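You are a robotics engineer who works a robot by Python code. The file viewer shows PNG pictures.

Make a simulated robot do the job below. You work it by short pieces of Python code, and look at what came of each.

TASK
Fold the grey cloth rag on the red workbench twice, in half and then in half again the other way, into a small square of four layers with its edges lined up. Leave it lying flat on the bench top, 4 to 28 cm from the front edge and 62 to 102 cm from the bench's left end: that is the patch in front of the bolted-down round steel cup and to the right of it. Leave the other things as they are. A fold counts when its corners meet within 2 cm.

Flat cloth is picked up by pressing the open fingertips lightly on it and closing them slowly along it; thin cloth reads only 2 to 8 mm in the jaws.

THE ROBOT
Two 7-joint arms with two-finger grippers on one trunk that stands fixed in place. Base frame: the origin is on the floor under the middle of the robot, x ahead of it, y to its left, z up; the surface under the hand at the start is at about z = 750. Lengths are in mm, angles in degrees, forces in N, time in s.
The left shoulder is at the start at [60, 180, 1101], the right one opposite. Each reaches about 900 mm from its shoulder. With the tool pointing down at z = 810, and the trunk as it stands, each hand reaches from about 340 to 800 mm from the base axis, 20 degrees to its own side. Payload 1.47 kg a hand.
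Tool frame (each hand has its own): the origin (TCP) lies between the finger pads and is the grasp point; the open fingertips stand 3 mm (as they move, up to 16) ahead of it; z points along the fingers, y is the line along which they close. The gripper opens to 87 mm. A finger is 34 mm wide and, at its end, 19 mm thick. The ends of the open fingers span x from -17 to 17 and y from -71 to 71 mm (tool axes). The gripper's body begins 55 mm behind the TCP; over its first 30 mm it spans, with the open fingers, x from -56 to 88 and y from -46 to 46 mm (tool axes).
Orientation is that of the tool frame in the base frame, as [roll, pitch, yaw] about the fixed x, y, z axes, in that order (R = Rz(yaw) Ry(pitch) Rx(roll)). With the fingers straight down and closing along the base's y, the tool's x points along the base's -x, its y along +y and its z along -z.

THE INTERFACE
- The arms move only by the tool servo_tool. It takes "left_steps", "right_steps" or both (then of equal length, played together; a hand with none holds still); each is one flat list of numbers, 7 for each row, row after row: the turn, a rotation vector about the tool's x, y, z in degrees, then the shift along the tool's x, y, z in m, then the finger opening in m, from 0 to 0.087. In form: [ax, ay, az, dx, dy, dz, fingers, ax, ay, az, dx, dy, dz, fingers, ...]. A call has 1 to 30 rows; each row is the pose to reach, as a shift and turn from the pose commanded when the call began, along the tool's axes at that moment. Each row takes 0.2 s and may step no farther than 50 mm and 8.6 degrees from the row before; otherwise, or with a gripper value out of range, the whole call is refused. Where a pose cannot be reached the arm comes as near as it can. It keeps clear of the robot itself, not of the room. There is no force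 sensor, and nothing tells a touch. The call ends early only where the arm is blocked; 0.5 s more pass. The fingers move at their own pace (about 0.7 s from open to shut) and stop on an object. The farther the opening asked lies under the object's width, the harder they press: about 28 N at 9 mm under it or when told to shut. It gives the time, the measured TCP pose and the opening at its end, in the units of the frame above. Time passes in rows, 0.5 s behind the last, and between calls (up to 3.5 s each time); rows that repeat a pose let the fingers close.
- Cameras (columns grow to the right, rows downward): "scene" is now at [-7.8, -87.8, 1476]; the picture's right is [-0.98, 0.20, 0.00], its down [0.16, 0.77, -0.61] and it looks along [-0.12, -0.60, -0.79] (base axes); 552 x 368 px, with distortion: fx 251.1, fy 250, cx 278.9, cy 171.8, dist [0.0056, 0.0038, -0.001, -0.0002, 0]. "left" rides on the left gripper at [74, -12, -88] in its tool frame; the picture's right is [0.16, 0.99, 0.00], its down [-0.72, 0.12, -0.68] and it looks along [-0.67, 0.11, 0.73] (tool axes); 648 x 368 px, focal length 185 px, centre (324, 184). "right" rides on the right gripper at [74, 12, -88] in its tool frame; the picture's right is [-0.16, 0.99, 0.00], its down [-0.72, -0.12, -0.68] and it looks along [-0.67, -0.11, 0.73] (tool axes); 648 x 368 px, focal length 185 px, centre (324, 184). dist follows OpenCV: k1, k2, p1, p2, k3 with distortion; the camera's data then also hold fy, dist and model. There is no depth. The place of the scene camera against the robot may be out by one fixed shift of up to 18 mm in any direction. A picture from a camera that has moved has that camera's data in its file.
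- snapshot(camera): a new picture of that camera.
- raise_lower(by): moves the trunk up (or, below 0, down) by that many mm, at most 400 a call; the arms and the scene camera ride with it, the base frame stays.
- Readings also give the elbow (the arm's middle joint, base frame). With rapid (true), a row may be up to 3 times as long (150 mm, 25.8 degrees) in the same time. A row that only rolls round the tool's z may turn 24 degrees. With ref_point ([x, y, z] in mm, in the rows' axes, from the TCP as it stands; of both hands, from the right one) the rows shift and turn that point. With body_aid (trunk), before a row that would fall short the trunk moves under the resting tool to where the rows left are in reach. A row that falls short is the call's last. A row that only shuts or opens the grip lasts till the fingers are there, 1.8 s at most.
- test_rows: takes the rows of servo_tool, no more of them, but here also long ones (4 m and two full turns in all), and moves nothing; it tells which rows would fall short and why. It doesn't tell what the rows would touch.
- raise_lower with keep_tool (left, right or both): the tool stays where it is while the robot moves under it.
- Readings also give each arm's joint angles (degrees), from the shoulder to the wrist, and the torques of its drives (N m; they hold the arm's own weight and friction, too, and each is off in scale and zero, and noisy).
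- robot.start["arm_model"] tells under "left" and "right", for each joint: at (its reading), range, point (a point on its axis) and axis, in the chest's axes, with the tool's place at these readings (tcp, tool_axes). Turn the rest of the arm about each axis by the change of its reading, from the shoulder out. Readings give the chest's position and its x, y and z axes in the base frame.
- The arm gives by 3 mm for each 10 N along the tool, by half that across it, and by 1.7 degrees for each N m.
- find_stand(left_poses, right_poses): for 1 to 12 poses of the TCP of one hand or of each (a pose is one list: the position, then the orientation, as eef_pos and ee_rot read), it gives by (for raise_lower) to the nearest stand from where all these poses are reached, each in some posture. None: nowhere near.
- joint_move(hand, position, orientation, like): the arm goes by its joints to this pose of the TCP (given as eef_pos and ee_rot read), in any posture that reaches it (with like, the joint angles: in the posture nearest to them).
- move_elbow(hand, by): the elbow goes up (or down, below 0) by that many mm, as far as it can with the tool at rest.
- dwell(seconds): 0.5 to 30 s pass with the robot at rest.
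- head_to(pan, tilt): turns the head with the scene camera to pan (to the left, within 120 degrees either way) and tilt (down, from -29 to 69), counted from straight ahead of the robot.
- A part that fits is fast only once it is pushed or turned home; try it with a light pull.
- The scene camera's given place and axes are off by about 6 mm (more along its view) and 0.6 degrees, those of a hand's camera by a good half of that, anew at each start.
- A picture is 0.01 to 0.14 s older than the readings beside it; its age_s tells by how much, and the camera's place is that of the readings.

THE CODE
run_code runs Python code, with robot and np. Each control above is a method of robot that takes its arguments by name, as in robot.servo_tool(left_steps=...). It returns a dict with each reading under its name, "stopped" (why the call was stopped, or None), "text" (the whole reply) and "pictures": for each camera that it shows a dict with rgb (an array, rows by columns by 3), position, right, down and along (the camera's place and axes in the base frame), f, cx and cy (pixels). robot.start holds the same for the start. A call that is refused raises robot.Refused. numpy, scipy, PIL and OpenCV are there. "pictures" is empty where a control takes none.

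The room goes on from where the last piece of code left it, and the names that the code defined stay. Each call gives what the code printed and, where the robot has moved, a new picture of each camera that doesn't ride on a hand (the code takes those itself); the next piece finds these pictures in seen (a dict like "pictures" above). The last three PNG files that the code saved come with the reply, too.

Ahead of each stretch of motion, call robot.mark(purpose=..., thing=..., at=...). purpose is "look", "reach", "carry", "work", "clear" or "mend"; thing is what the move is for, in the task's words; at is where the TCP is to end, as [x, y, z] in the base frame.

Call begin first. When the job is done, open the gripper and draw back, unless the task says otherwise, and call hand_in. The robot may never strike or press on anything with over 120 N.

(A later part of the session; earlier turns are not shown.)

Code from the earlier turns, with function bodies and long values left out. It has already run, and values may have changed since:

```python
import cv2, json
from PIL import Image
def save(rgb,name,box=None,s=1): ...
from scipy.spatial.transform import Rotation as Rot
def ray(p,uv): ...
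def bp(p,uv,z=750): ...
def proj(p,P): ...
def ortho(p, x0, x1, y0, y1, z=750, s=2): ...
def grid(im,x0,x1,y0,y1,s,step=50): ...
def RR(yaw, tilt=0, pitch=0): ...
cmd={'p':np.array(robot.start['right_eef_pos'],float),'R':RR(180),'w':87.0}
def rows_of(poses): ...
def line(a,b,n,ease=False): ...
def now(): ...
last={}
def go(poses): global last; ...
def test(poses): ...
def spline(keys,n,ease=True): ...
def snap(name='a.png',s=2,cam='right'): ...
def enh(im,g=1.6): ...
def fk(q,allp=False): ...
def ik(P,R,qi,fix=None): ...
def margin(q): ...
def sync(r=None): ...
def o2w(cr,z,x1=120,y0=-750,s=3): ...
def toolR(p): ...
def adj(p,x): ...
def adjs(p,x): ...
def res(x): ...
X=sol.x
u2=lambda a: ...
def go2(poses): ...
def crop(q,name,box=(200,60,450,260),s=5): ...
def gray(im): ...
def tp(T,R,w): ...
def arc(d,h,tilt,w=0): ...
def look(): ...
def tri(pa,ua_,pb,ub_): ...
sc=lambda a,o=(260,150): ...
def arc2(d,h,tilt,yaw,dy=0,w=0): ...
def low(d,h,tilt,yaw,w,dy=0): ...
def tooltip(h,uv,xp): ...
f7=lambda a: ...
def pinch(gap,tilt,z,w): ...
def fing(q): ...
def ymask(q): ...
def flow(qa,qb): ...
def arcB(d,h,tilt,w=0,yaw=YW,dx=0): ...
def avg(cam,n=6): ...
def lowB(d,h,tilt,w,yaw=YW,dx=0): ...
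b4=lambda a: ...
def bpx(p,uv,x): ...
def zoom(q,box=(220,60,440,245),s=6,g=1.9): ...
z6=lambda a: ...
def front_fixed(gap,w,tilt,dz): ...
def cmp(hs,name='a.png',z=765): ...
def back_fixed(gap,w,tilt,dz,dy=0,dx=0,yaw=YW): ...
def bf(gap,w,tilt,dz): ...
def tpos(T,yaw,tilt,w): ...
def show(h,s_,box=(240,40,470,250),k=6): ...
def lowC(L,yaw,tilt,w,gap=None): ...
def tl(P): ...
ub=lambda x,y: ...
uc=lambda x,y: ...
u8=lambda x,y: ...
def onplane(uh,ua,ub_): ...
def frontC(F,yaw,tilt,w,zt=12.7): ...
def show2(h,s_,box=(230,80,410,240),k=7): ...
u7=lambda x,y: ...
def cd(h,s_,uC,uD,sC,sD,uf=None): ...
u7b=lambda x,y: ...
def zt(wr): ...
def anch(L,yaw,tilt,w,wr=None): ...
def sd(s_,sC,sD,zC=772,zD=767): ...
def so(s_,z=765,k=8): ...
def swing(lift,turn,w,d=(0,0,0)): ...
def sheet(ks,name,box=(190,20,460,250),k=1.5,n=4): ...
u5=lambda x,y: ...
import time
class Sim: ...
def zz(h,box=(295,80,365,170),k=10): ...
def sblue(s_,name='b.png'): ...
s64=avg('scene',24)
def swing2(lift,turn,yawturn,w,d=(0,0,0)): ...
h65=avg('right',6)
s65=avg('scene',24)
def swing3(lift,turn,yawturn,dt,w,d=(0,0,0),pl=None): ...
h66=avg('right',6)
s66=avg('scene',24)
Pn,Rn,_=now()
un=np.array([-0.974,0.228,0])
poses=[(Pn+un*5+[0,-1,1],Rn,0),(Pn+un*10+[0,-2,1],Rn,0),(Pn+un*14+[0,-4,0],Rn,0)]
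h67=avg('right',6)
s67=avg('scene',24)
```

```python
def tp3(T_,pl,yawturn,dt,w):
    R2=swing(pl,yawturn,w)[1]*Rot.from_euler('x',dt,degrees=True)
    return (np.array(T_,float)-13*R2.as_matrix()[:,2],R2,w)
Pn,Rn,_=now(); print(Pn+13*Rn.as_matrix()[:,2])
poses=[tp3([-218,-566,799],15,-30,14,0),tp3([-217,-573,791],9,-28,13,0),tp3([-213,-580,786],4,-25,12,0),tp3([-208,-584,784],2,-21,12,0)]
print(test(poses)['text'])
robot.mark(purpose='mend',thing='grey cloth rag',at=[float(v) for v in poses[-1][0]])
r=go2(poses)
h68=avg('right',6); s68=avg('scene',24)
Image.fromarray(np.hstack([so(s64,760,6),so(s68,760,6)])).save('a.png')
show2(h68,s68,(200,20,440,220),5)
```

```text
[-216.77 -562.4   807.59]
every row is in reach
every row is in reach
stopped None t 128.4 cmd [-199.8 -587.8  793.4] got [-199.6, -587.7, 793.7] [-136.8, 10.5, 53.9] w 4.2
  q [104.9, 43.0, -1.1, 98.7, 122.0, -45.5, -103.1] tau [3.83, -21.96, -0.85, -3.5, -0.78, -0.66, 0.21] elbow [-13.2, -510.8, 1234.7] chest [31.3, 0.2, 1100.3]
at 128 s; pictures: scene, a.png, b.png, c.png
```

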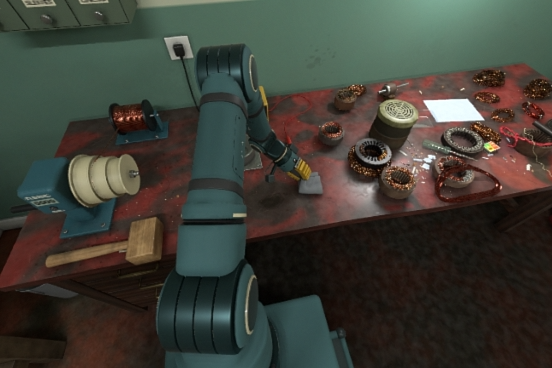

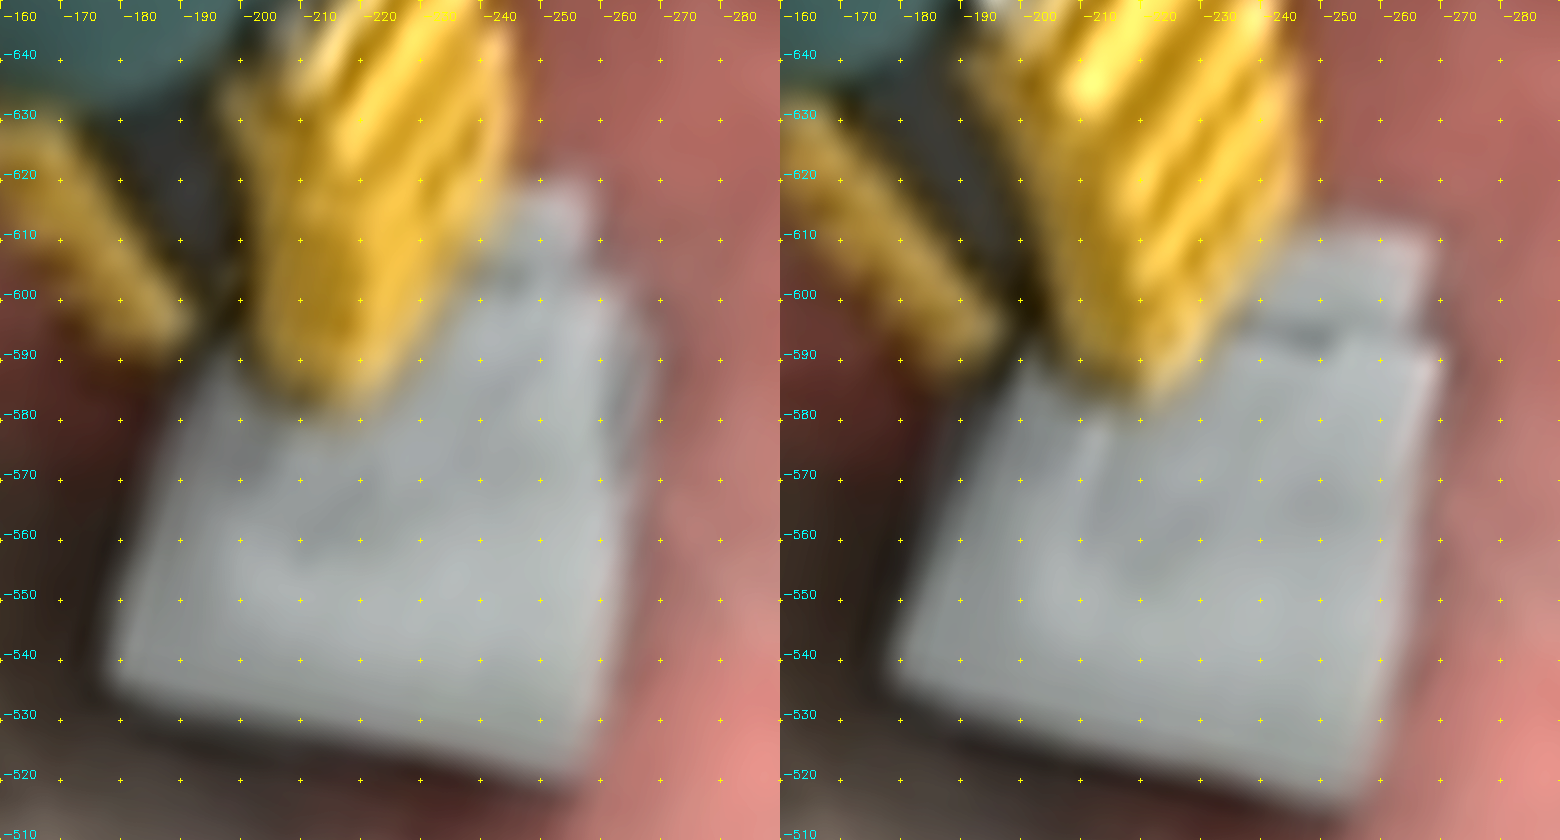

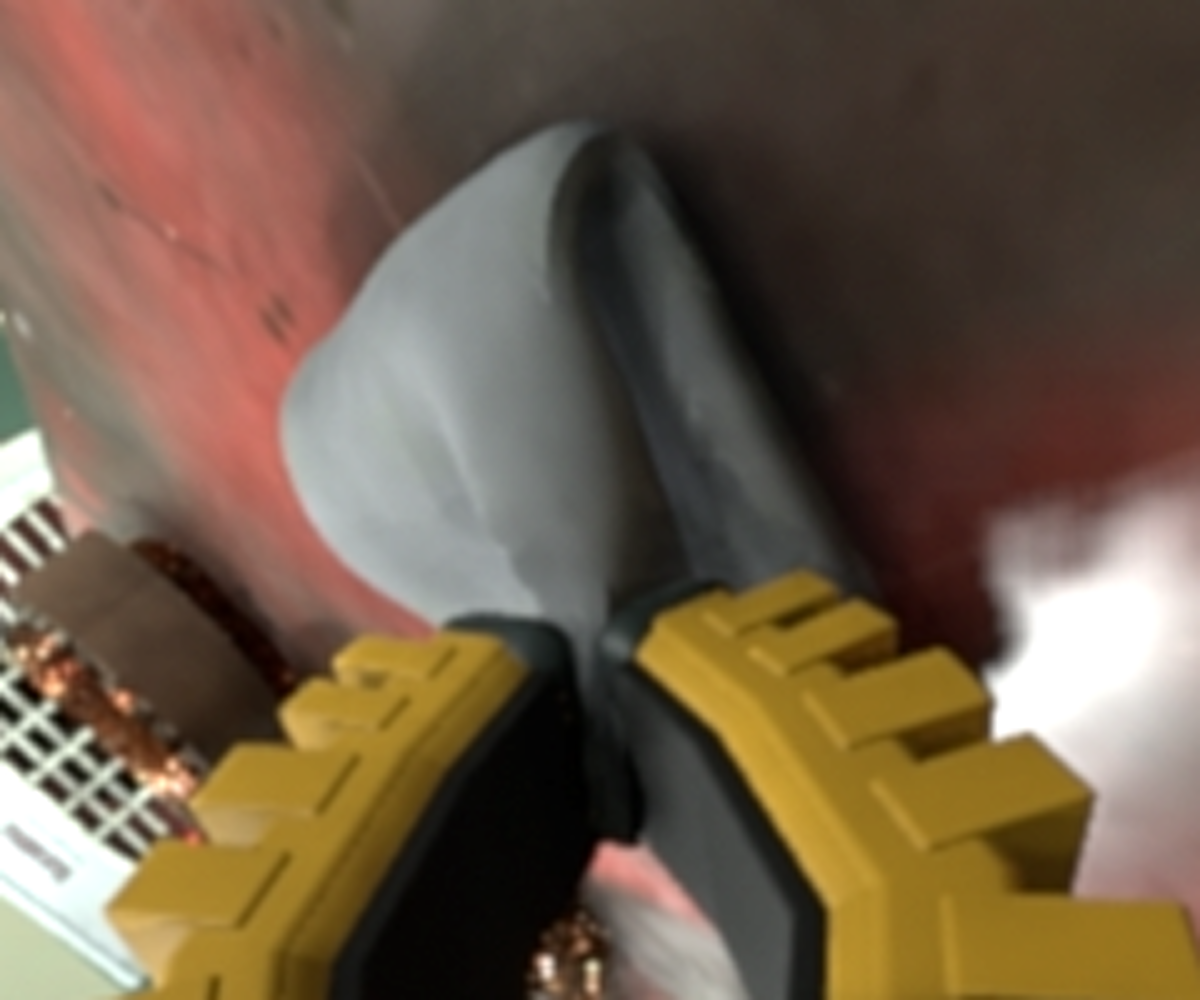

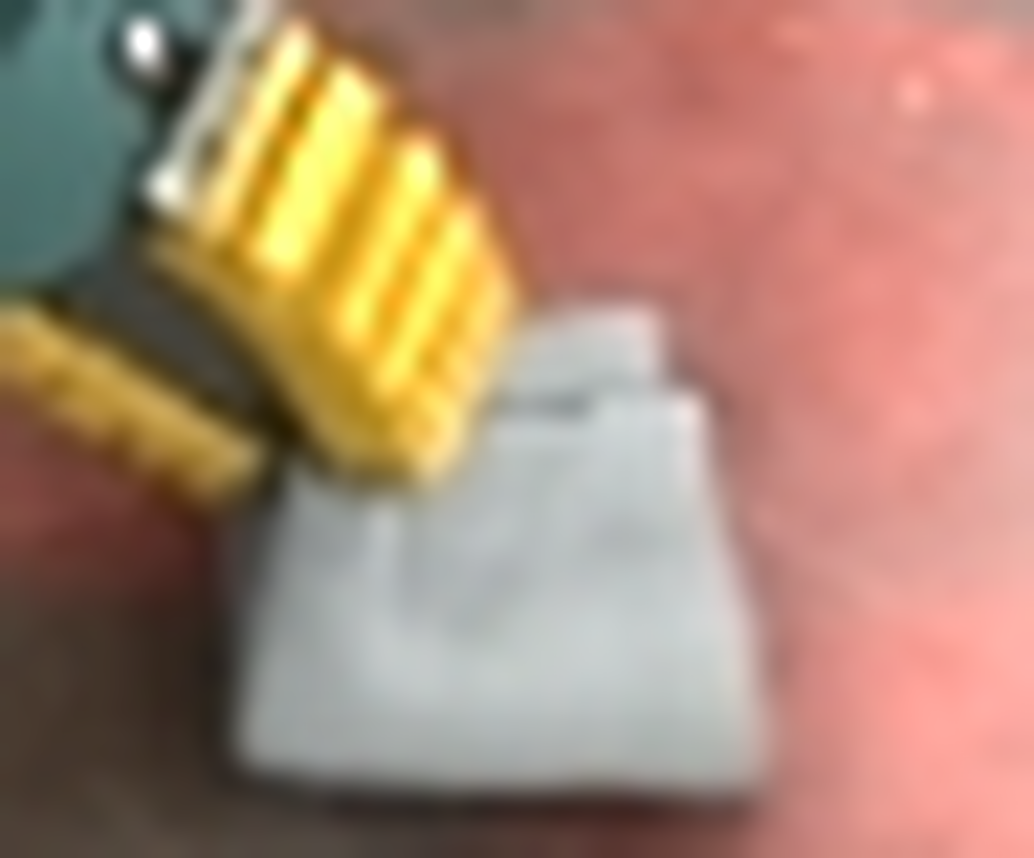

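```python
import copy
def folded(l=19,t=4.8,mu=1.0,a=9,c=22,N=33):
    s=Sim(l=l,t=t,mu=mu,N=N)
    def chain(y0,z0,r,yend):
        L1=(160-np.pi*r+(yend-y0))/2; out=[]
        for q in np.linspace(0,160,N):
            if q<L1: out.append((y0+q,z0))
            elif q<L1+np.pi*r: an=(q-L1)/r; out.append((y0+L1+r*np.sin(an),z0+r-r*np.cos(an)))
            else: out.append((y0+L1-(q-L1-np.pi*r),z0+2*r))
        return np.array(out)
    s.x=np.vstack([chain(0,t/2,6+t,c-a),chain(-a,1.5*t,6,-a)]); s.run(.35); return s
def finger(s,path,T,muf=1.0,pin=None,rr=4):
    # front finger: pad faces the back (-y); corner at path point; body extends to +y (19 mm) and up
    n=int(T/s.dt); path=np.array(path,float); ef=np.zeros(len(s.x)); prev=path[0]
    for i in range(n):
        f=(i+1)/n*(len(path)-1); j=min(int(f),len(path)-2); p=path[j]+(path[j+1]-path[j])*(f-j); vf=(p-prev)/s.dt; prev=p
        q=np.c_[np.clip(s.x[:,0],p[0]+rr,p[0]+19-rr),np.maximum(s.x[:,1],p[1]+rr)]; d=s.x-q; D=np.hypot(d[:,0],d[:,1])+1e-9; nn=d/D[:,None]; tt=np.c_[-nn[:,1],nn[:,0]]
        Nf=np.maximum(s.kc*(rr+s.t/2-D),0); lim=muf*Nf/s.kc; ef=np.clip(ef+((s.v-vf)*tt).sum(1)*s.dt,-lim,lim); s.ext=Nf[:,None]*nn-(s.kc*ef)[:,None]*tt
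        s.grip=pin; s.step()
    s.ext=None; s.grip=None
t0=time.time(); b0=folded(); print(b0.off(),'nose',b0.x[:,0].max()+2.4); N=b0.N; ny=b0.x[:,0].max()+2.4
ims=[b0.draw()]
def trial(path,T,name,**k):
    s=copy.deepcopy(b0); idx=np.array([0,N,2*N-1,2*N-2]); finger(s,path,T,pin=(idx,s.x[idx].copy()),**k); print(name,'in',s.off()); ims.append(s.draw()); s.run(.3); print('   free',s.off()); ims.append(s.draw())
trial([(ny+1,5),(ny-18,5)],.5,'push18')
trial([(ny+1,17),(ny-25,17)],.6,'wipe17')
ims.append(ims[0]*0)
Image.fromarray(np.vstack([np.hstack(ims[i:i+2]) for i in range(0,6,2)])).save('a.png'); print(time.time()-t0)
```

```text
A-B 9.0 D-C 22.5  B -0.0 C 14.6/16.6 top 29.0 nose 82.73780594743451
push18 in A-B 9.0 D-C 15.3  B -0.2 C 7.0/16.5 top 39.1
   free A-B 9.1 D-C 13.0  B -0.6 C 4.0/16.6 top 28.8
wipe17 in A-B 9.0 D-C 12.8  B -0.0 C 8.0/16.5 top 42.0
   free A-B 9.0 D-C 15.2  B -0.3 C 8.2/16.7 top 28.5
22.337958335876465
at 128 s; pictures: a.png
```

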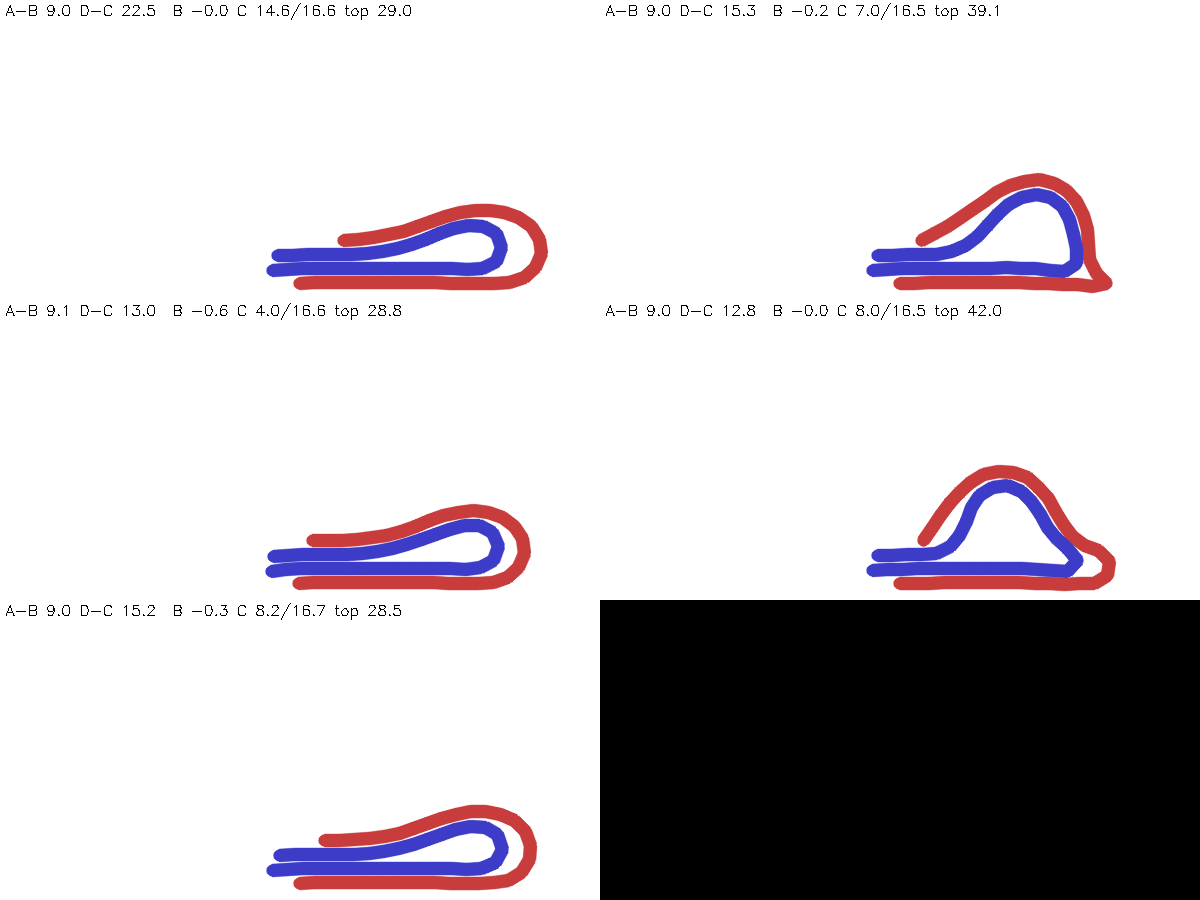

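```python
t0=time.time()
def trial2(b,push,h,name):
    s=copy.deepcopy(b); ny=s.x[:,0].max()+2.4; idx=np.array([N,2*N-1]); pin=(idx,s.x[idx].copy())
    finger(s,[(ny+1,h),(ny-push,h),(ny+2,h)],.7,pin=pin); s.run(.1); print(name,push,h,s.off())
for push,h in [(13,2),(18,2),(24,2)]: trial2(b0,push,h,'mu1')
print(time.time()-t0)
```

```text
mu1 13 2 A-B 4.8 D-C 15.6  B -4.7 C 8.0/16.6 top 28.9
mu1 18 2 A-B 0.8 D-C 15.8  B -8.5 C 8.3/16.6 top 28.9
mu1 24 2 A-B 1.9 D-C 13.1  B -7.9 C 5.3/16.6 top 29.0
24.967312335968018
at 128 s; pictures: none, as the robot has not moved
```

```python
b1=folded(mu=1.5,l=18); print(b1.off())
for push,h in [(18,2),(24,2),(22,6)]: trial2(b1,push,h,'mu1.5')
```

```text
A-B 9.0 D-C 22.0  B -0.0 C 14.4/16.6 top 28.1
mu1.5 18 2 A-B 1.9 D-C 14.6  B -7.6 C 7.0/16.6 top 28.0
mu1.5 24 2 A-B 1.5 D-C 13.3  B -11.0 C 3.3/16.7 top 27.9
mu1.5 22 6 A-B 8.6 D-C 14.8  B -0.7 C 7.2/16.7 top 27.9
at 128 s; pictures: none, as the robot has not moved
```

```python
for push,h in [(18,8),(24,8),(20,11)]: trial2(b0,push,h,'mu1')
```

```text
mu1 18 8 A-B 9.0 D-C 16.5  B -0.2 C 8.8/16.6 top 28.8
mu1 24 8 A-B 9.0 D-C 16.1  B -0.3 C 8.4/16.6 top 28.8
mu1 20 11 A-B 9.0 D-C 17.2  B -0.1 C 9.6/16.6 top 28.7
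at 128 s; pictures: none, as the robot has not moved
```

```python
for push,h in [(18,8),(26,8),(26,11)]: trial2(b1,push,h,'mu1.5')
```

```text
mu1.5 18 8 A-B 9.0 D-C 18.1  B -0.2 C 10.5/16.7 top 27.9
mu1.5 26 8 A-B 9.0 D-C 16.3  B -0.3 C 8.6/16.7 top 27.8
mu1.5 26 11 A-B 9.0 D-C 17.2  B -0.2 C 9.5/16.7 top 27.7
at 128 s; pictures: none, as the robot has not moved
```

```python
def rtip(T_,yaw,tilt,pitch,w,wr=None):
    wr=(w+1) if wr is None else wr
    R=Rot.from_euler('xyz',[180+tilt,pitch,yaw],degrees=True); M_=R.as_matrix()
    return (np.array(T_,float)-(zt(wr)-2)*M_[:,2]+0.6*wr*M_[:,1],R,w)
Pn,Rn,_=now(); Tr=Pn+13*Rn.as_matrix()[:,2]-2.5*Rn.as_matrix()[:,1]; print(Tr,Rn.as_euler('xyz',degrees=True))
poses=[rtip(Tr,55,39,9,13,7),rtip(Tr,56,32,7,23,16),rtip(Tr+[0,0,1],57,25,5,33,27),rtip(Tr+[0,0,3],57,18,3,42,38),rtip(Tr+[1,0,12],56,14,1,46,45),rtip(Tr+[1,-1,25],52,14,0,50)]
P1_=poses[-1][0]; Pg=np.array([-232,-612,818.])
for f,a,b in ((.14,.1,4),(.28,.22,7),(.42,.36,8),(.56,.52,8),(.70,.68,7),(.85,.85,4),(1,1,0)):
    poses.append((P1_+(Pg-P1_)*a+[0,0,b],RR(52-56*f,14+10*f),50+10*f))
print(test(poses)['text'])
robot.mark(purpose='mend',thing='grey cloth rag',at=[float(v) for v in Pg])
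r=go2(poses)
h69=avg('right',8); s69=avg('scene',24)
Image.fromarray(cv2.resize(enh(h69['rgb']),None,fx=2,fy=2,interpolation=cv2.INTER_LANCZOS4)).save('a.png')
show2(h69,s69,(220,30,400,190),7)
```

```text
[-209.29 -582.66  785.67] [-137.11   10.79   53.79]
every row is in reach
every row is in reach
stopped None t 132.1 cmd [-232. -612.  818.] got [-231.1, -613.8, 816.6] [-155.3, 0.9, -3.2] w 61.7
  q [128.7, 48.4, 16.2, 74.4, 164.8, -63.9, -106.6] tau [5.79, -23.38, 1.39, -5.82, -0.53, -0.4, 0.08] elbow [-115.3, -473.6, 1222.9] chest [31.1, 0.1, 1100.2]
at 132 s; pictures: scene, a.png, b.png, c.png
```

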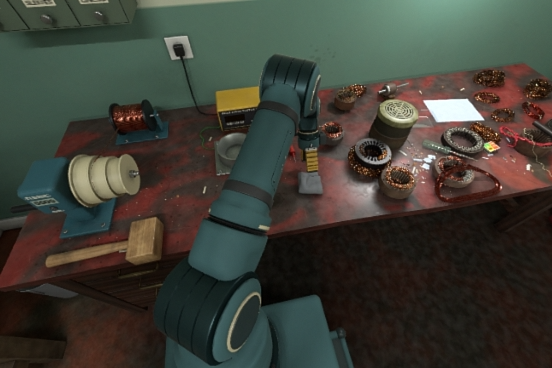

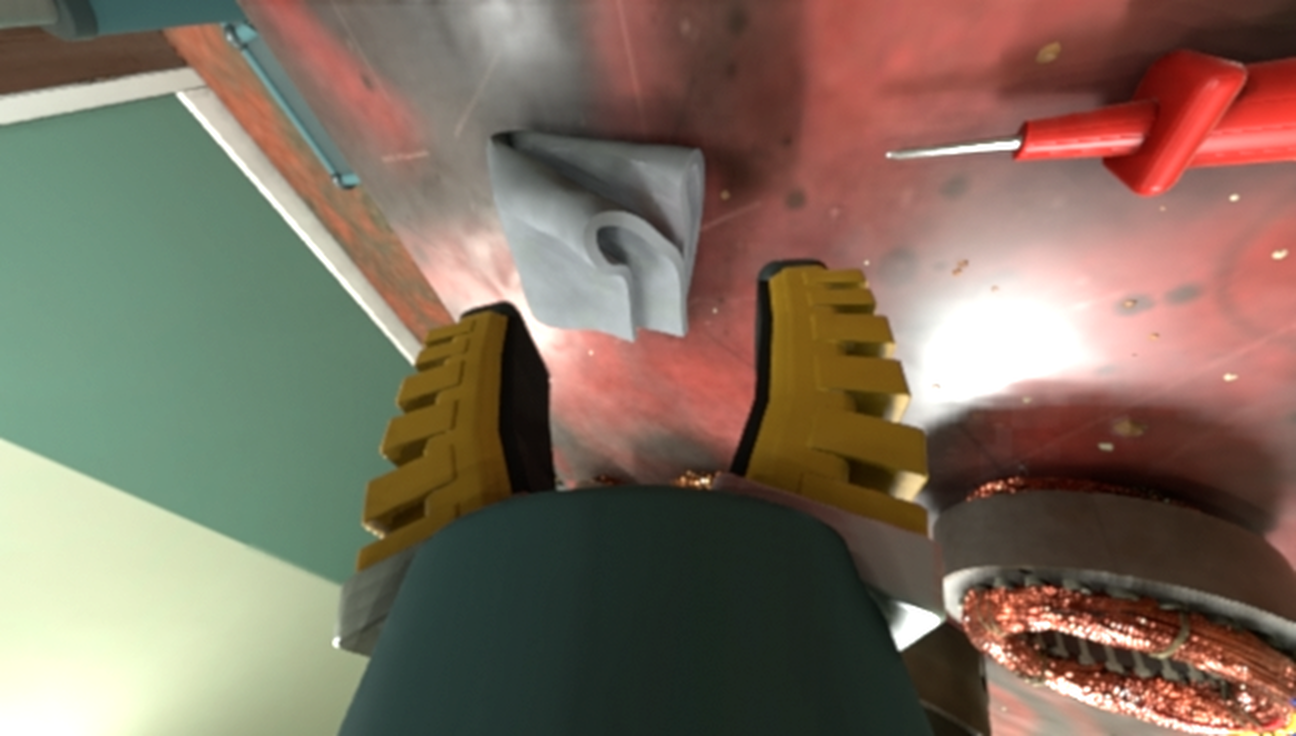

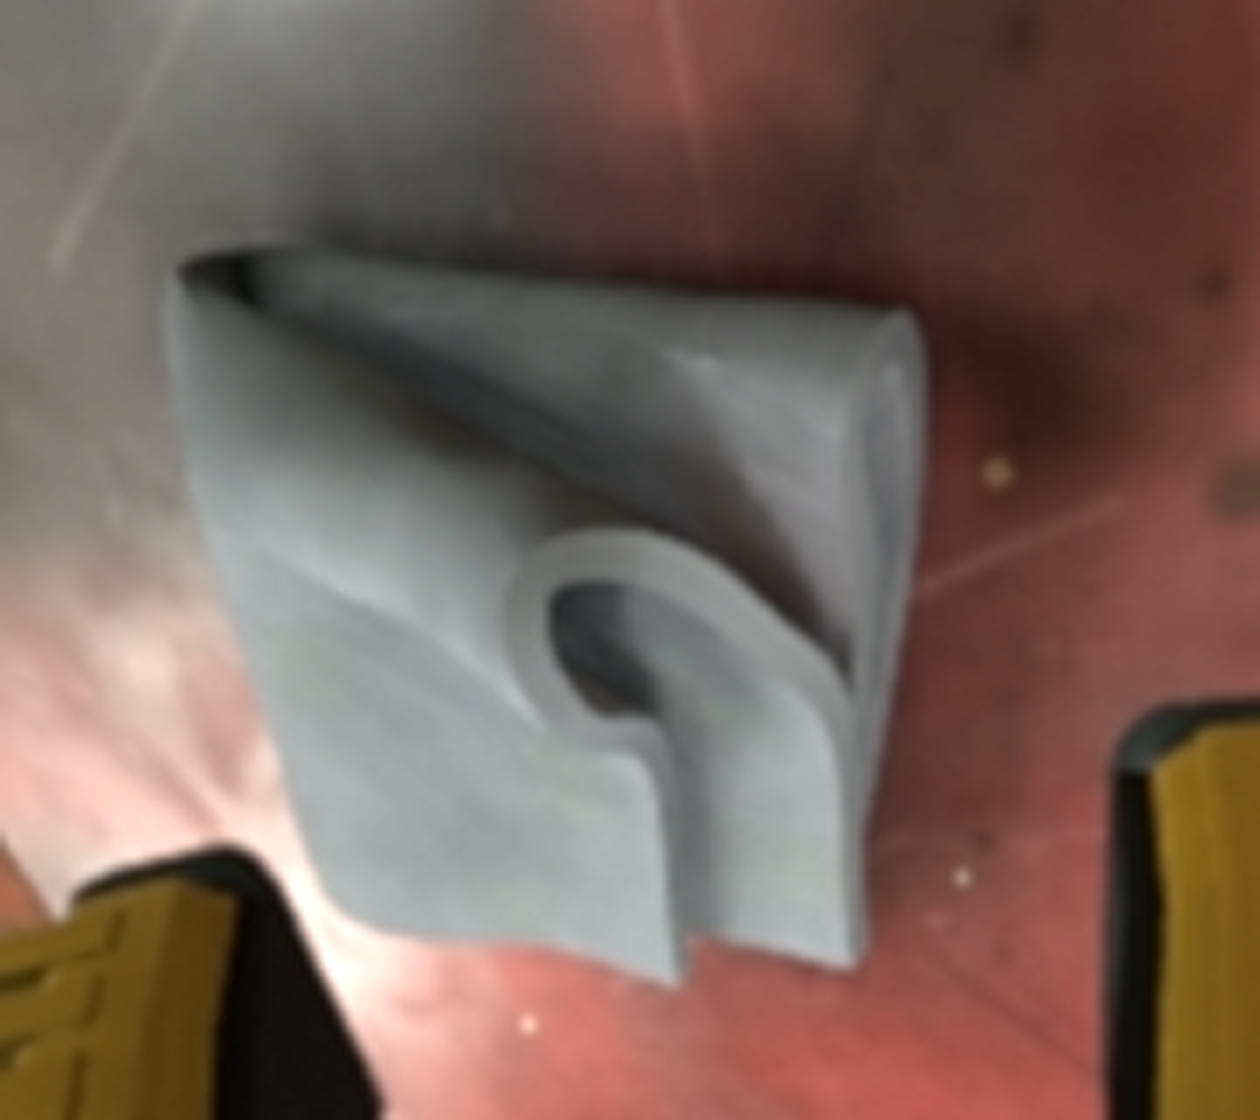

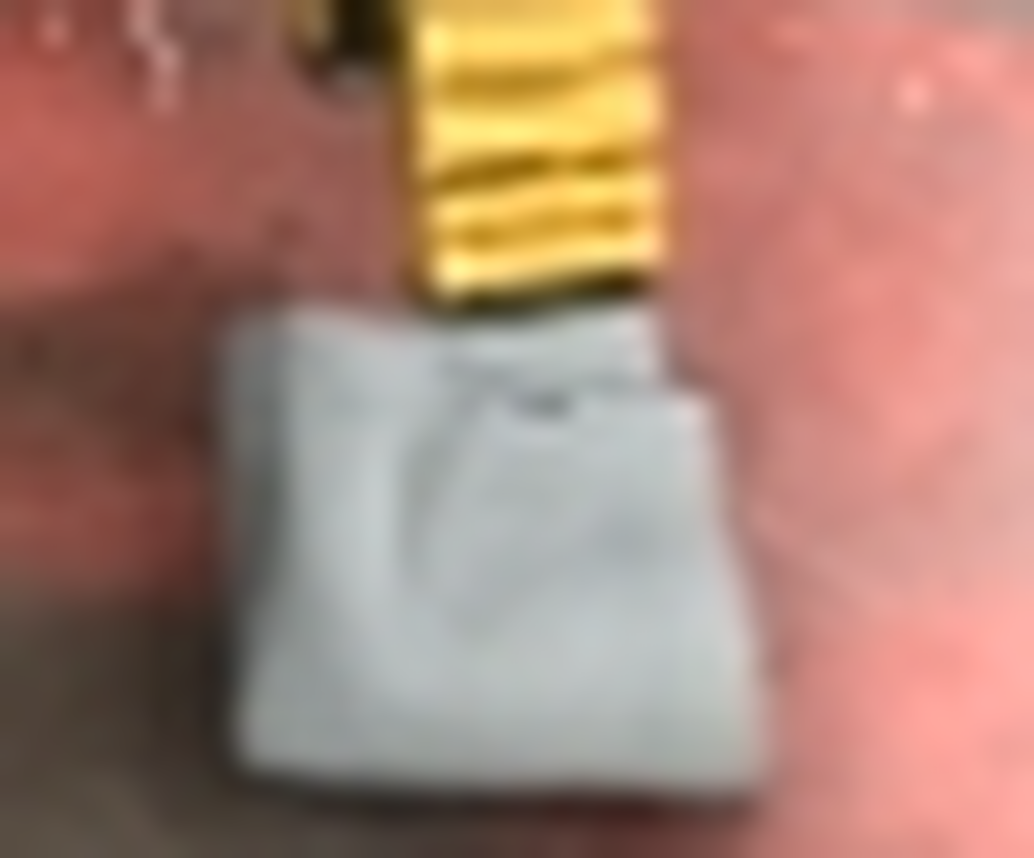

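```python
u7c=lambda x,y:(220+(x+.5)/7-.5,30+(y+.5)/7-.5)
C,D=cd(h69,s69,(678,987),(856,968),(713,392),(655,305),u7c)
H=adj(h69,X); S=adjs(s69,X[7:13])
print('tube top',tri(H,u7c(510,600),S,uc(345,315)))
print('lower tube',tri(H,u7c(905,315),S,uc(222,325)))
print('apex',tri(H,u7c(175,280),S,uc(245,760)))
for u in [(260,775),(400,795),(550,795),(750,800)]: print('nose',bp(S,[uc(*u)],763)[0].round(1))
print('l4 edge',[bp(H,[u7c(*u)],z)[0].round(1) for u,z in [((665,880),773),((650,770),774)]])
print('l3 edge',[bp(H,[u7c(*u)],z)[0].round(1) for u,z in [((843,860),767),((835,740),768)]])
print('l1 edge',[bp(H,[u7c(*u)],752)[0].round(1) for u in [(925,450),(905,620),(870,820)]])
cmp([h69],'a.png',z=767)
Pn,Rn,_=now(); Pg=np.array([-252,-556,767.])
for yw in (-12,-6,0):
    ps=[(Pn+(Pg+[0,0,35]-Pn)*f,RR(-4+(yw+4)*f,24*(1-f)),70) for f in (.25,.5,.75,1)]+[(Pg+[0,0,15],RR(yw,0),70),(Pg,RR(yw,0),70)]
    print(yw,test(ps)['text'][:300])
```

```text
C [-268.1 -581.   775.9] 2.2 D [-266.7 -604.6  769.6] 2.4 D-C [  1.4 -23.7  -6.3] xy 23.7
tube top (array([-206.25, -591.69,  797.51]), np.float64(1.9011117752668218))
lower tube (array([-195.65, -618.84,  763.91]), np.float64(1.5263277727258888))
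apex (array([-179.96, -534.86,  764.38]), np.float64(4.2596758805039885))
nose [-179.7 -532.4  763. ]
nose [-199.9 -524.2  763. ]
nose [-222.6 -519.3  763. ]
nose [-252.6 -511.9  763. ]
l4 edge [array([-253.8, -581.8,  773. ]), array([-237., -585.,  774.])]
l3 edge [array([-253.1, -604.4,  767. ]), array([-235.9, -606.6,  768. ])]
l1 edge [array([-210.7, -615.1,  752. ]), array([-229.4, -610.5,  752. ]), array([-257.3, -601.9,  752. ])]
right hand would fall short: row 1, 2, 3, 4, 5, 6 (row 1: joint 1, 5 at its end (1 is at the shoulder); short by 17.0 mm and 7.0 degrees; another posture of the arm reaches the last pose; with body_aid the robot looks for a place from which the rows are in reach)
-12 right hand would fall short: row 1, 2, 3, 4, 5, 6 (row 1: joint 1, 5 at its end (1 is at the shoulder); short by 17.0 mm and 7.0 degrees; another posture of the arm reaches the last pose; with body_aid the robot looks for a place from which the rows are in reach)
right hand would fall short: row 1, 2, 3, 4, 5, 6 (row 1: joint 1, 5 at its end (1 is at the shoulder); short by 17.0 mm and 7.0 degrees; another posture of the arm reaches the last pose; with body_aid the robot looks for a place from which the rows are in reach)
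-6 right hand would fall short: row 1, 2, 3, 4, 5, 6 (row 1: joint 1, 5 at its end (1 is at the shoulder); short by 17.0 mm and 7.0 degrees; another posture of the arm reaches the last pose; with body_aid the robot looks for a place from which the rows are in reach)
right hand would fall short: row 1, 2, 3, 4, 5, 6 (row 1: joint 1, 5 at its end (1 is at the shoulder); short by 17.0 mm and 7.0 degrees; another posture of the arm reaches the last pose; with body_aid the robot looks for a place from which the rows are in reach)
0 right hand would fall short: row 1, 2, 3, 4, 5, 6 (row 1: joint 1, 5 at its end (1 is at the shoulder); short by 17.0 mm and 7.0 degrees; another posture of the arm reaches the last pose; with body_aid the robot looks for a place from which the rows are in reach)
at 132 s; pictures: scene, a.png
```

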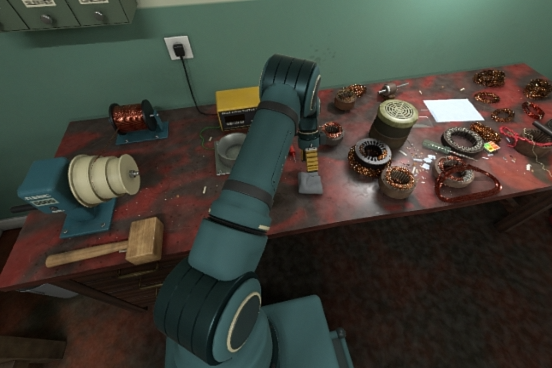

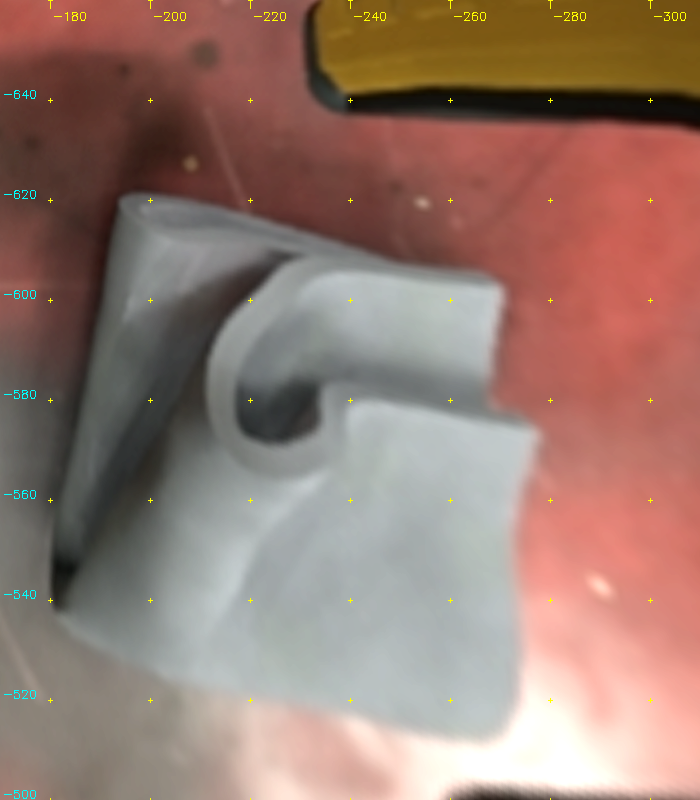

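```python
Pn,Rn,_=now()
print(test([(Pn+[3,0,30],Rn,62),(Pn+[6,0,60],Rn,62),(Pn+[10,0,90],Rn,62)])['text'][:300])
```

```text
right hand would fall short: row 1, 2, 3 (row 1: joint 1, 5 at its end (1 is at the shoulder); short by 32.0 mm and 1.0 degrees; another posture of the arm reaches the last pose; with body_aid the robot looks for a place from which the rows are in reach)
right hand would fall short: row 1, 2, 3 (row 1: joint 1, 5 at its end (1 is at the shoulder); short by 32.0 mm and 1.0 degrees; another posture of the arm reaches the last pose; with body_aid the robot looks for a place from which the rows are in reach)
at 132 s; pictures: scene
```

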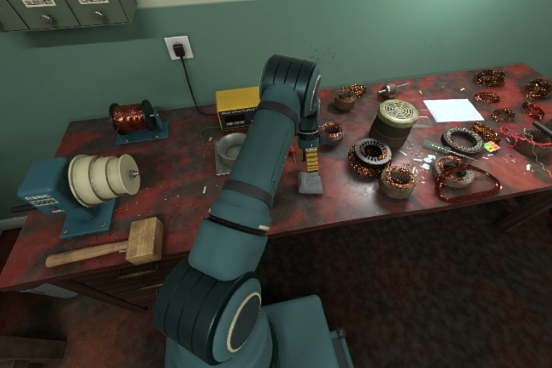

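```python
qn=np.array(last['right_joint angles'])
for Pe,yw,tl_ in [([-200,-612,880],-4,24),([-180,-612,885],4,24),([-160,-605,890],10,24),([-180,-620,885],20,30)]:
    Pe=np.array(Pe,float); ps=[(Pn+(Pe-Pn)*np.array([f,f,f**1.3]),RR(-4+(yw+4)*f,24+(tl_-24)*f),62) for f in (.25,.5,.75,1)]
    test(ps)
Pt=np.array([-245,-570,865.]); Rt_=RR(-12,0)
qt,e=ik(Pt,Rt_,np.array([94,48,-47,100,72,48,15.])); print(qt.round(1),e)
qs,e=ik(np.array([-180,-612,885.]),RR(4,24),qn-[8,6,4,-10,12,0,0],fix=(0,118)); print(qs.round(1),e)
for f in np.linspace(0,1,11):
    P_,R_,pts=fk(qs+(qt-qs)*f,True); print(round(f,1),P_.round(0),R_[:,2].round(2),'cam',(P_+R_@[74,12,-88]).round(0),'wrist',pts[5].round(0))
```

```text
right hand would fall short: row 1, 2, 3, 4 (row 1: joint 1, 5 at its end (1 is at the shoulder); short by 14.0 mm and 1.0 degrees; another posture of the arm reaches the last pose; with body_aid the robot looks for a place from which the rows are in reach)
every row is in reach
every row is in reach
every row is in reach
[ 91.3  42.  -52.9 102.3  63.9  52.1  17.3] 3.481874890392368e-05
[ 118.    34.8    3.6   85.9  174.2  -62.3 -115.9] 9.445464451045901e-05
0.0 [-180. -612.  885.] [-0.03  0.41 -0.91] cam [-103. -653.  961.] wrist [-174. -690. 1061.]
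0.1 [-236. -614.  875.] [-0.27  0.33 -0.9 ] cam [-142. -653.  929.] wrist [-183. -678. 1048.]
0.2 [-283. -624.  874.] [-0.47  0.21 -0.86] cam [-178. -657.  911.] wrist [-192. -666. 1039.]
0.3 [-315. -640.  878.] [-0.6   0.07 -0.8 ] cam [-205. -663.  904.] wrist [-201. -653. 1032.]
0.4 [-333. -657.  881.] [-0.65 -0.09 -0.76] cam [-220. -669.  903.] wrist [-209. -640. 1027.]
0.5 [-336. -670.  881.] [-0.62 -0.22 -0.75] cam [-223. -671.  905.] wrist [-217. -627. 1026.]
0.6 [-328. -676.  877.] [-0.54 -0.32 -0.78] cam [-217. -667.  910.] wrist [-224. -615. 1027.]
0.7 [-311. -669.  869.] [-0.42 -0.35 -0.84] cam [-206. -656.  916.] wrist [-231. -603. 1031.]
0.8 [-289. -649.  862.] [-0.27 -0.3  -0.91] cam [-194. -639.  926.] wrist [-236. -591. 1037.]
0.9 [-267. -615.  859.] [-0.13 -0.18 -0.97] cam [-183. -619.  938.] wrist [-241. -581. 1046.]
1.0 [-245. -570.  865.] [ 0. -0. -1.] cam [-175. -597.  953.] wrist [-245. -570. 1057.]
at 132 s; pictures: scene
```

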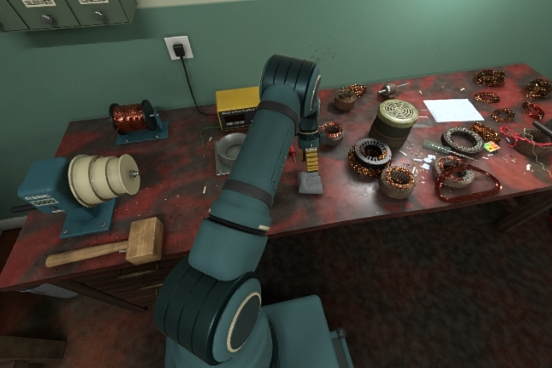

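```python
Pe=np.array([-178,-612,885.]); ps=[(Pn+(Pe-Pn)*np.array([f,f,f**1.3]),RR(-4+8*f,24),62+8*f) for f in (.25,.5,.75,1)]
robot.mark(purpose='mend',thing='grey cloth rag',at=[-245,-570,865])
r=go2(ps)
if r['right_eef_pos'][2]>870:
    r=robot.joint_move(hand='right',position=[-245,-568,865],orientation=[180,0,-12],like=[float(v) for v in qt])
    print(r['stopped'],r['right_eef_pos'],r['right_ee_rot'],r['right_joint angles'],r['right_width'])
    last=r; cmd['p']=np.array([-245,-568,865.]); cmd['R']=RR(-12,0); cmd['w']=70
h70=avg('right',6); s70=avg('scene',6)
cmp([h69,h70],'a.png',z=767)
show2(h70,s70,(220,30,400,190),7)
```

```text
stopped None t 133.4 cmd [-178. -612.  885.] got [-177.5, -613.2, 884.5] [-155.7, 0.2, 4.3] w 71.0
  q [128.0, 36.0, 19.5, 86.2, 163.6, -63.5, -107.7] tau [4.81, -22.05, 1.77, -5.77, -0.6, -0.39, 0.15] elbow [-81.6, -459.5, 1289.0] chest [31.0, 0.1, 1100.2]
None [-245.7, -567.0, 864.9] [179.9, 0.2, -11.9] [92.0, 40.9, -51.3, 103.1, 63.1, 50.5, 17.3] 71.0
at 137 s; pictures: scene, a.png, b.png, c.png
```

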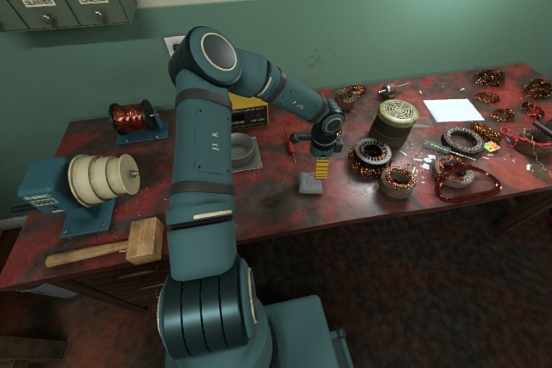

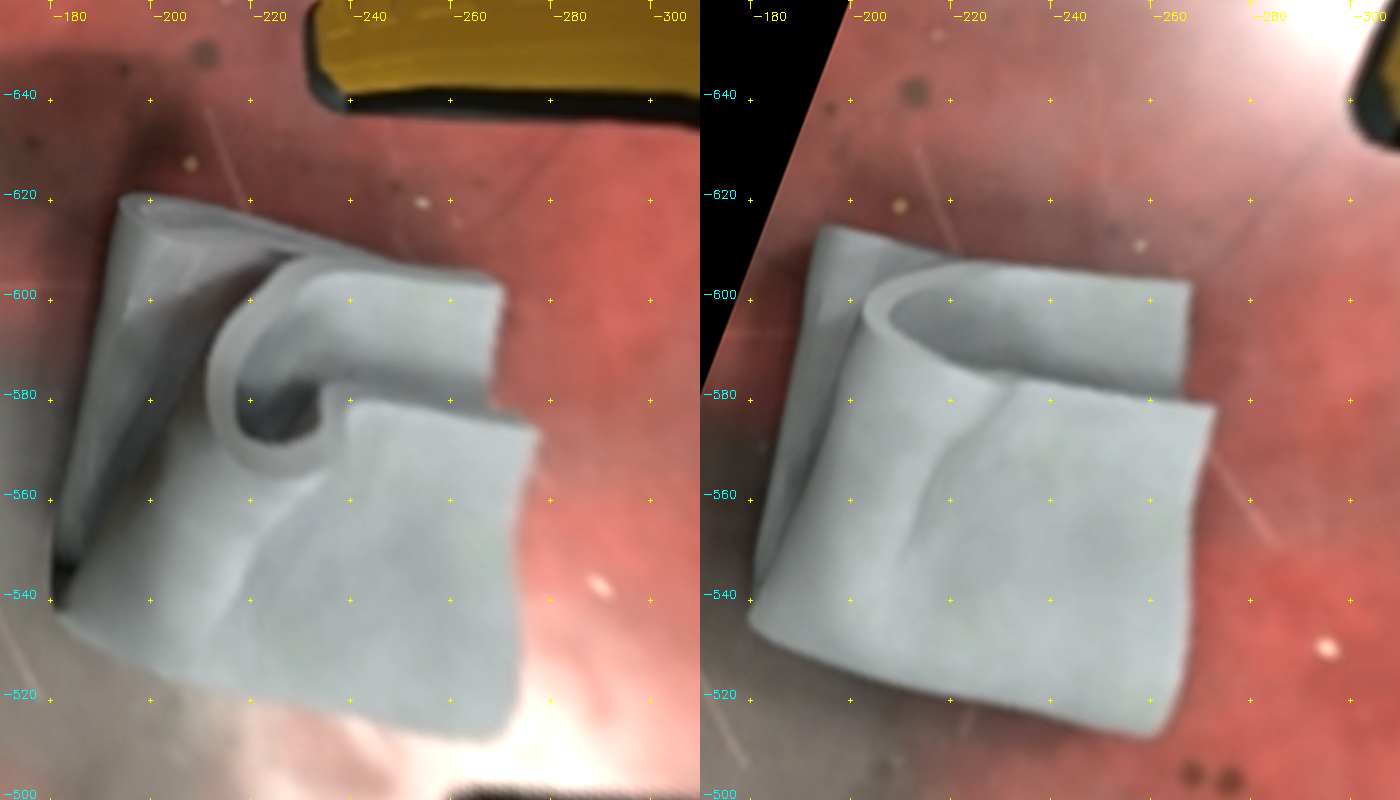

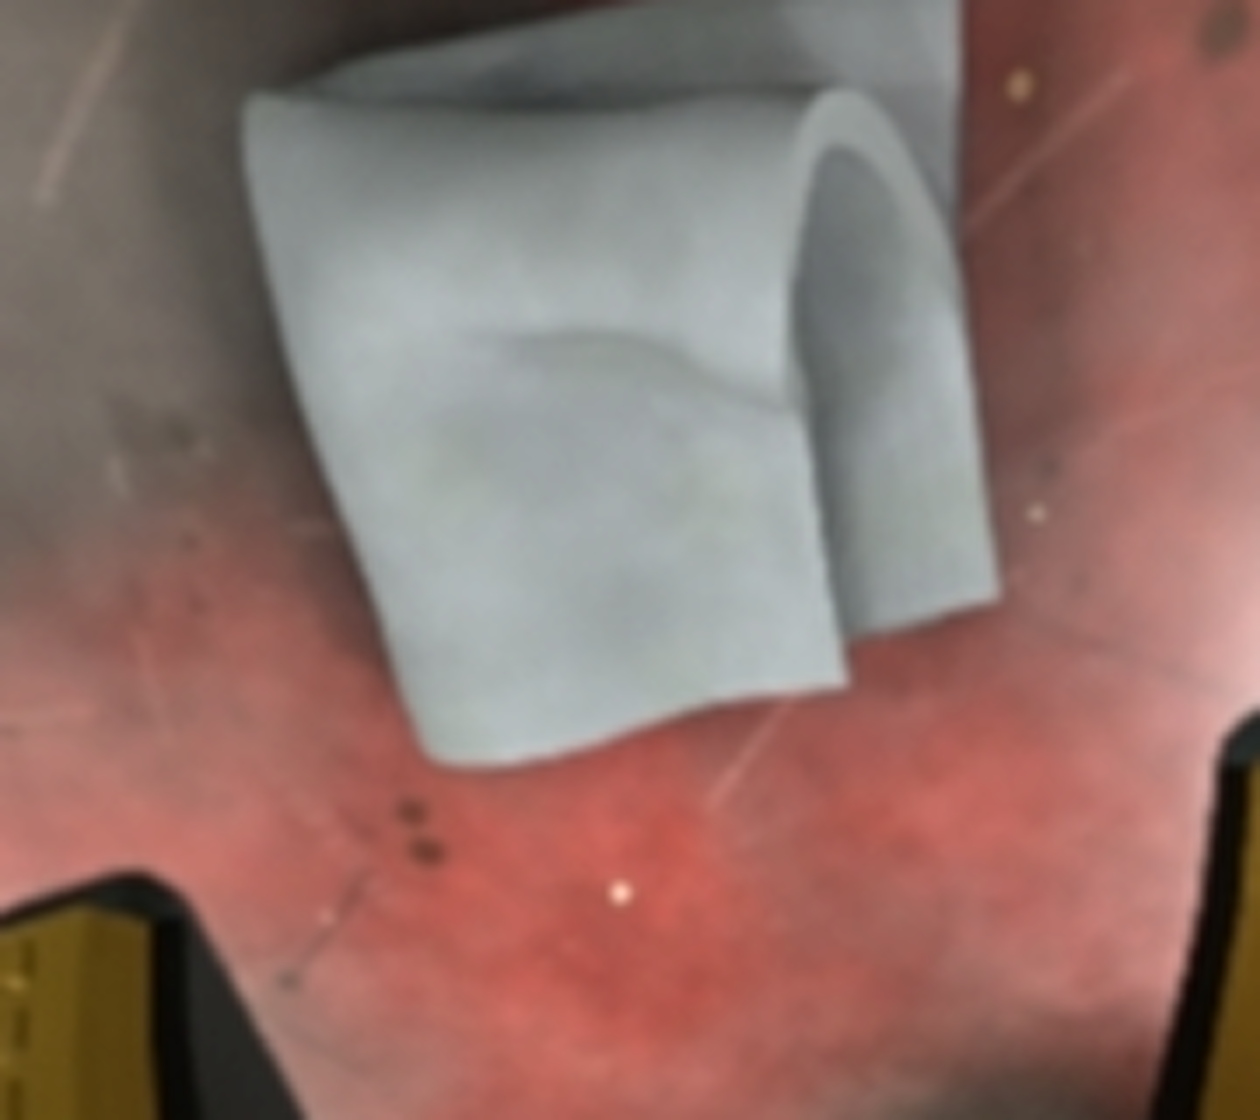

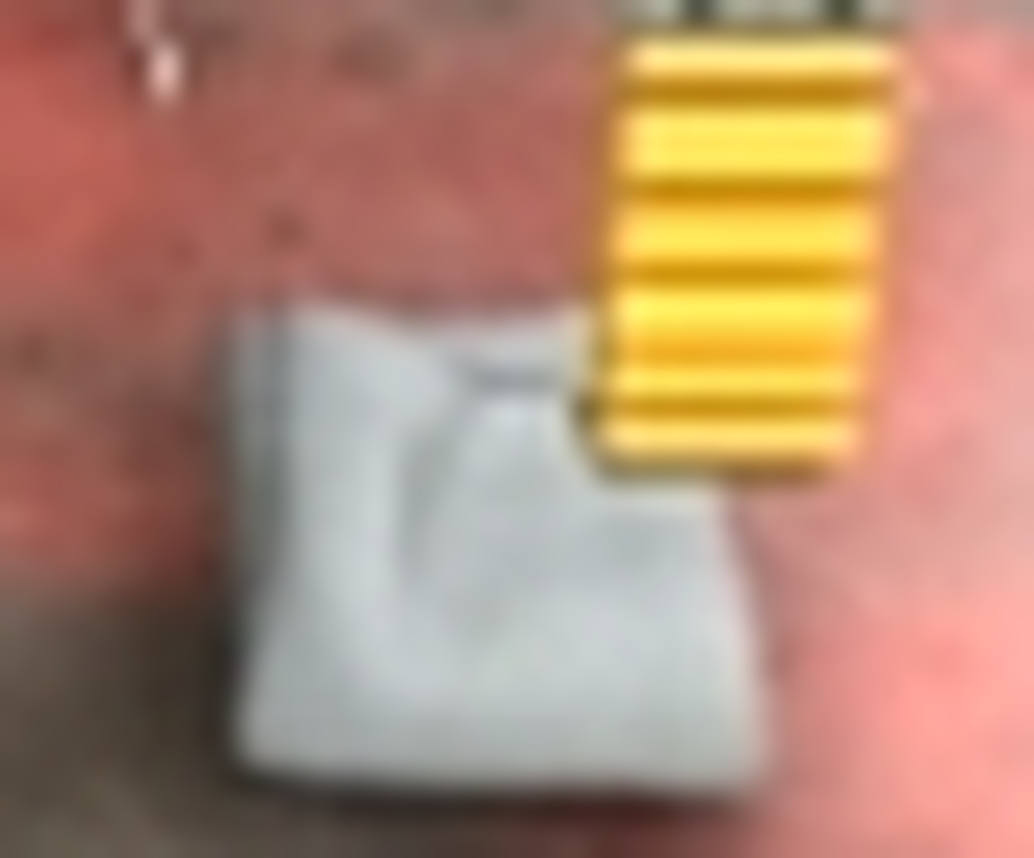

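```python
def pinpose(L_,yaw,w,wr,tilt=0):
    R=RR(yaw,tilt); M_=R.as_matrix()
    return (np.array(L_,float)-zt(wr)*M_[:,2]-0.615*wr*M_[:,1],R,w)
Lp=np.array([-252,-596.3,759.]); YP=-7
g0=pinpose(Lp,YP,71,72); print(g0[0])
Pn,Rn,_=now()
poses=[(Pn+(g0[0]-Pn)*[.5,.5,.3],RR(-10,0),71),(Pn+(g0[0]-Pn)*[.9,.9,.6],RR(-8,0),71),(g0[0]+[0,0,20],RR(YP,0),71),(g0[0]+[0,0,13],RR(YP,0),71)]
print(test(poses)['text'])
robot.mark(purpose='mend',thing='grey cloth rag',at=[float(v) for v in g0[0]])
r=go2(poses)
h71=avg('right',6); s71=avg('scene',6)
cmp([h70,h71],'a.png',z=770)
show2(h71,s71,(210,20,450,220),5)
```

```text
[-246.6  -552.35  767.56]
every row is in reach
every row is in reach
stopped None t 137.9 cmd [-246.6 -552.4  780.6] got [-247.6, -551.7, 778.9] [-179.8, 0.0, -7.0] w 71.7
  q [97.6, 49.3, -42.5, 101.9, 72.0, 44.2, 5.3] tau [5.1, -20.33, -4.69, -2.79, -0.29, -0.01, 0.12] elbow [-0.9, -524.8, 1202.8] chest [31.1, 0.2, 1099.9]
at 138 s; pictures: scene, a.png, b.png, c.png
```

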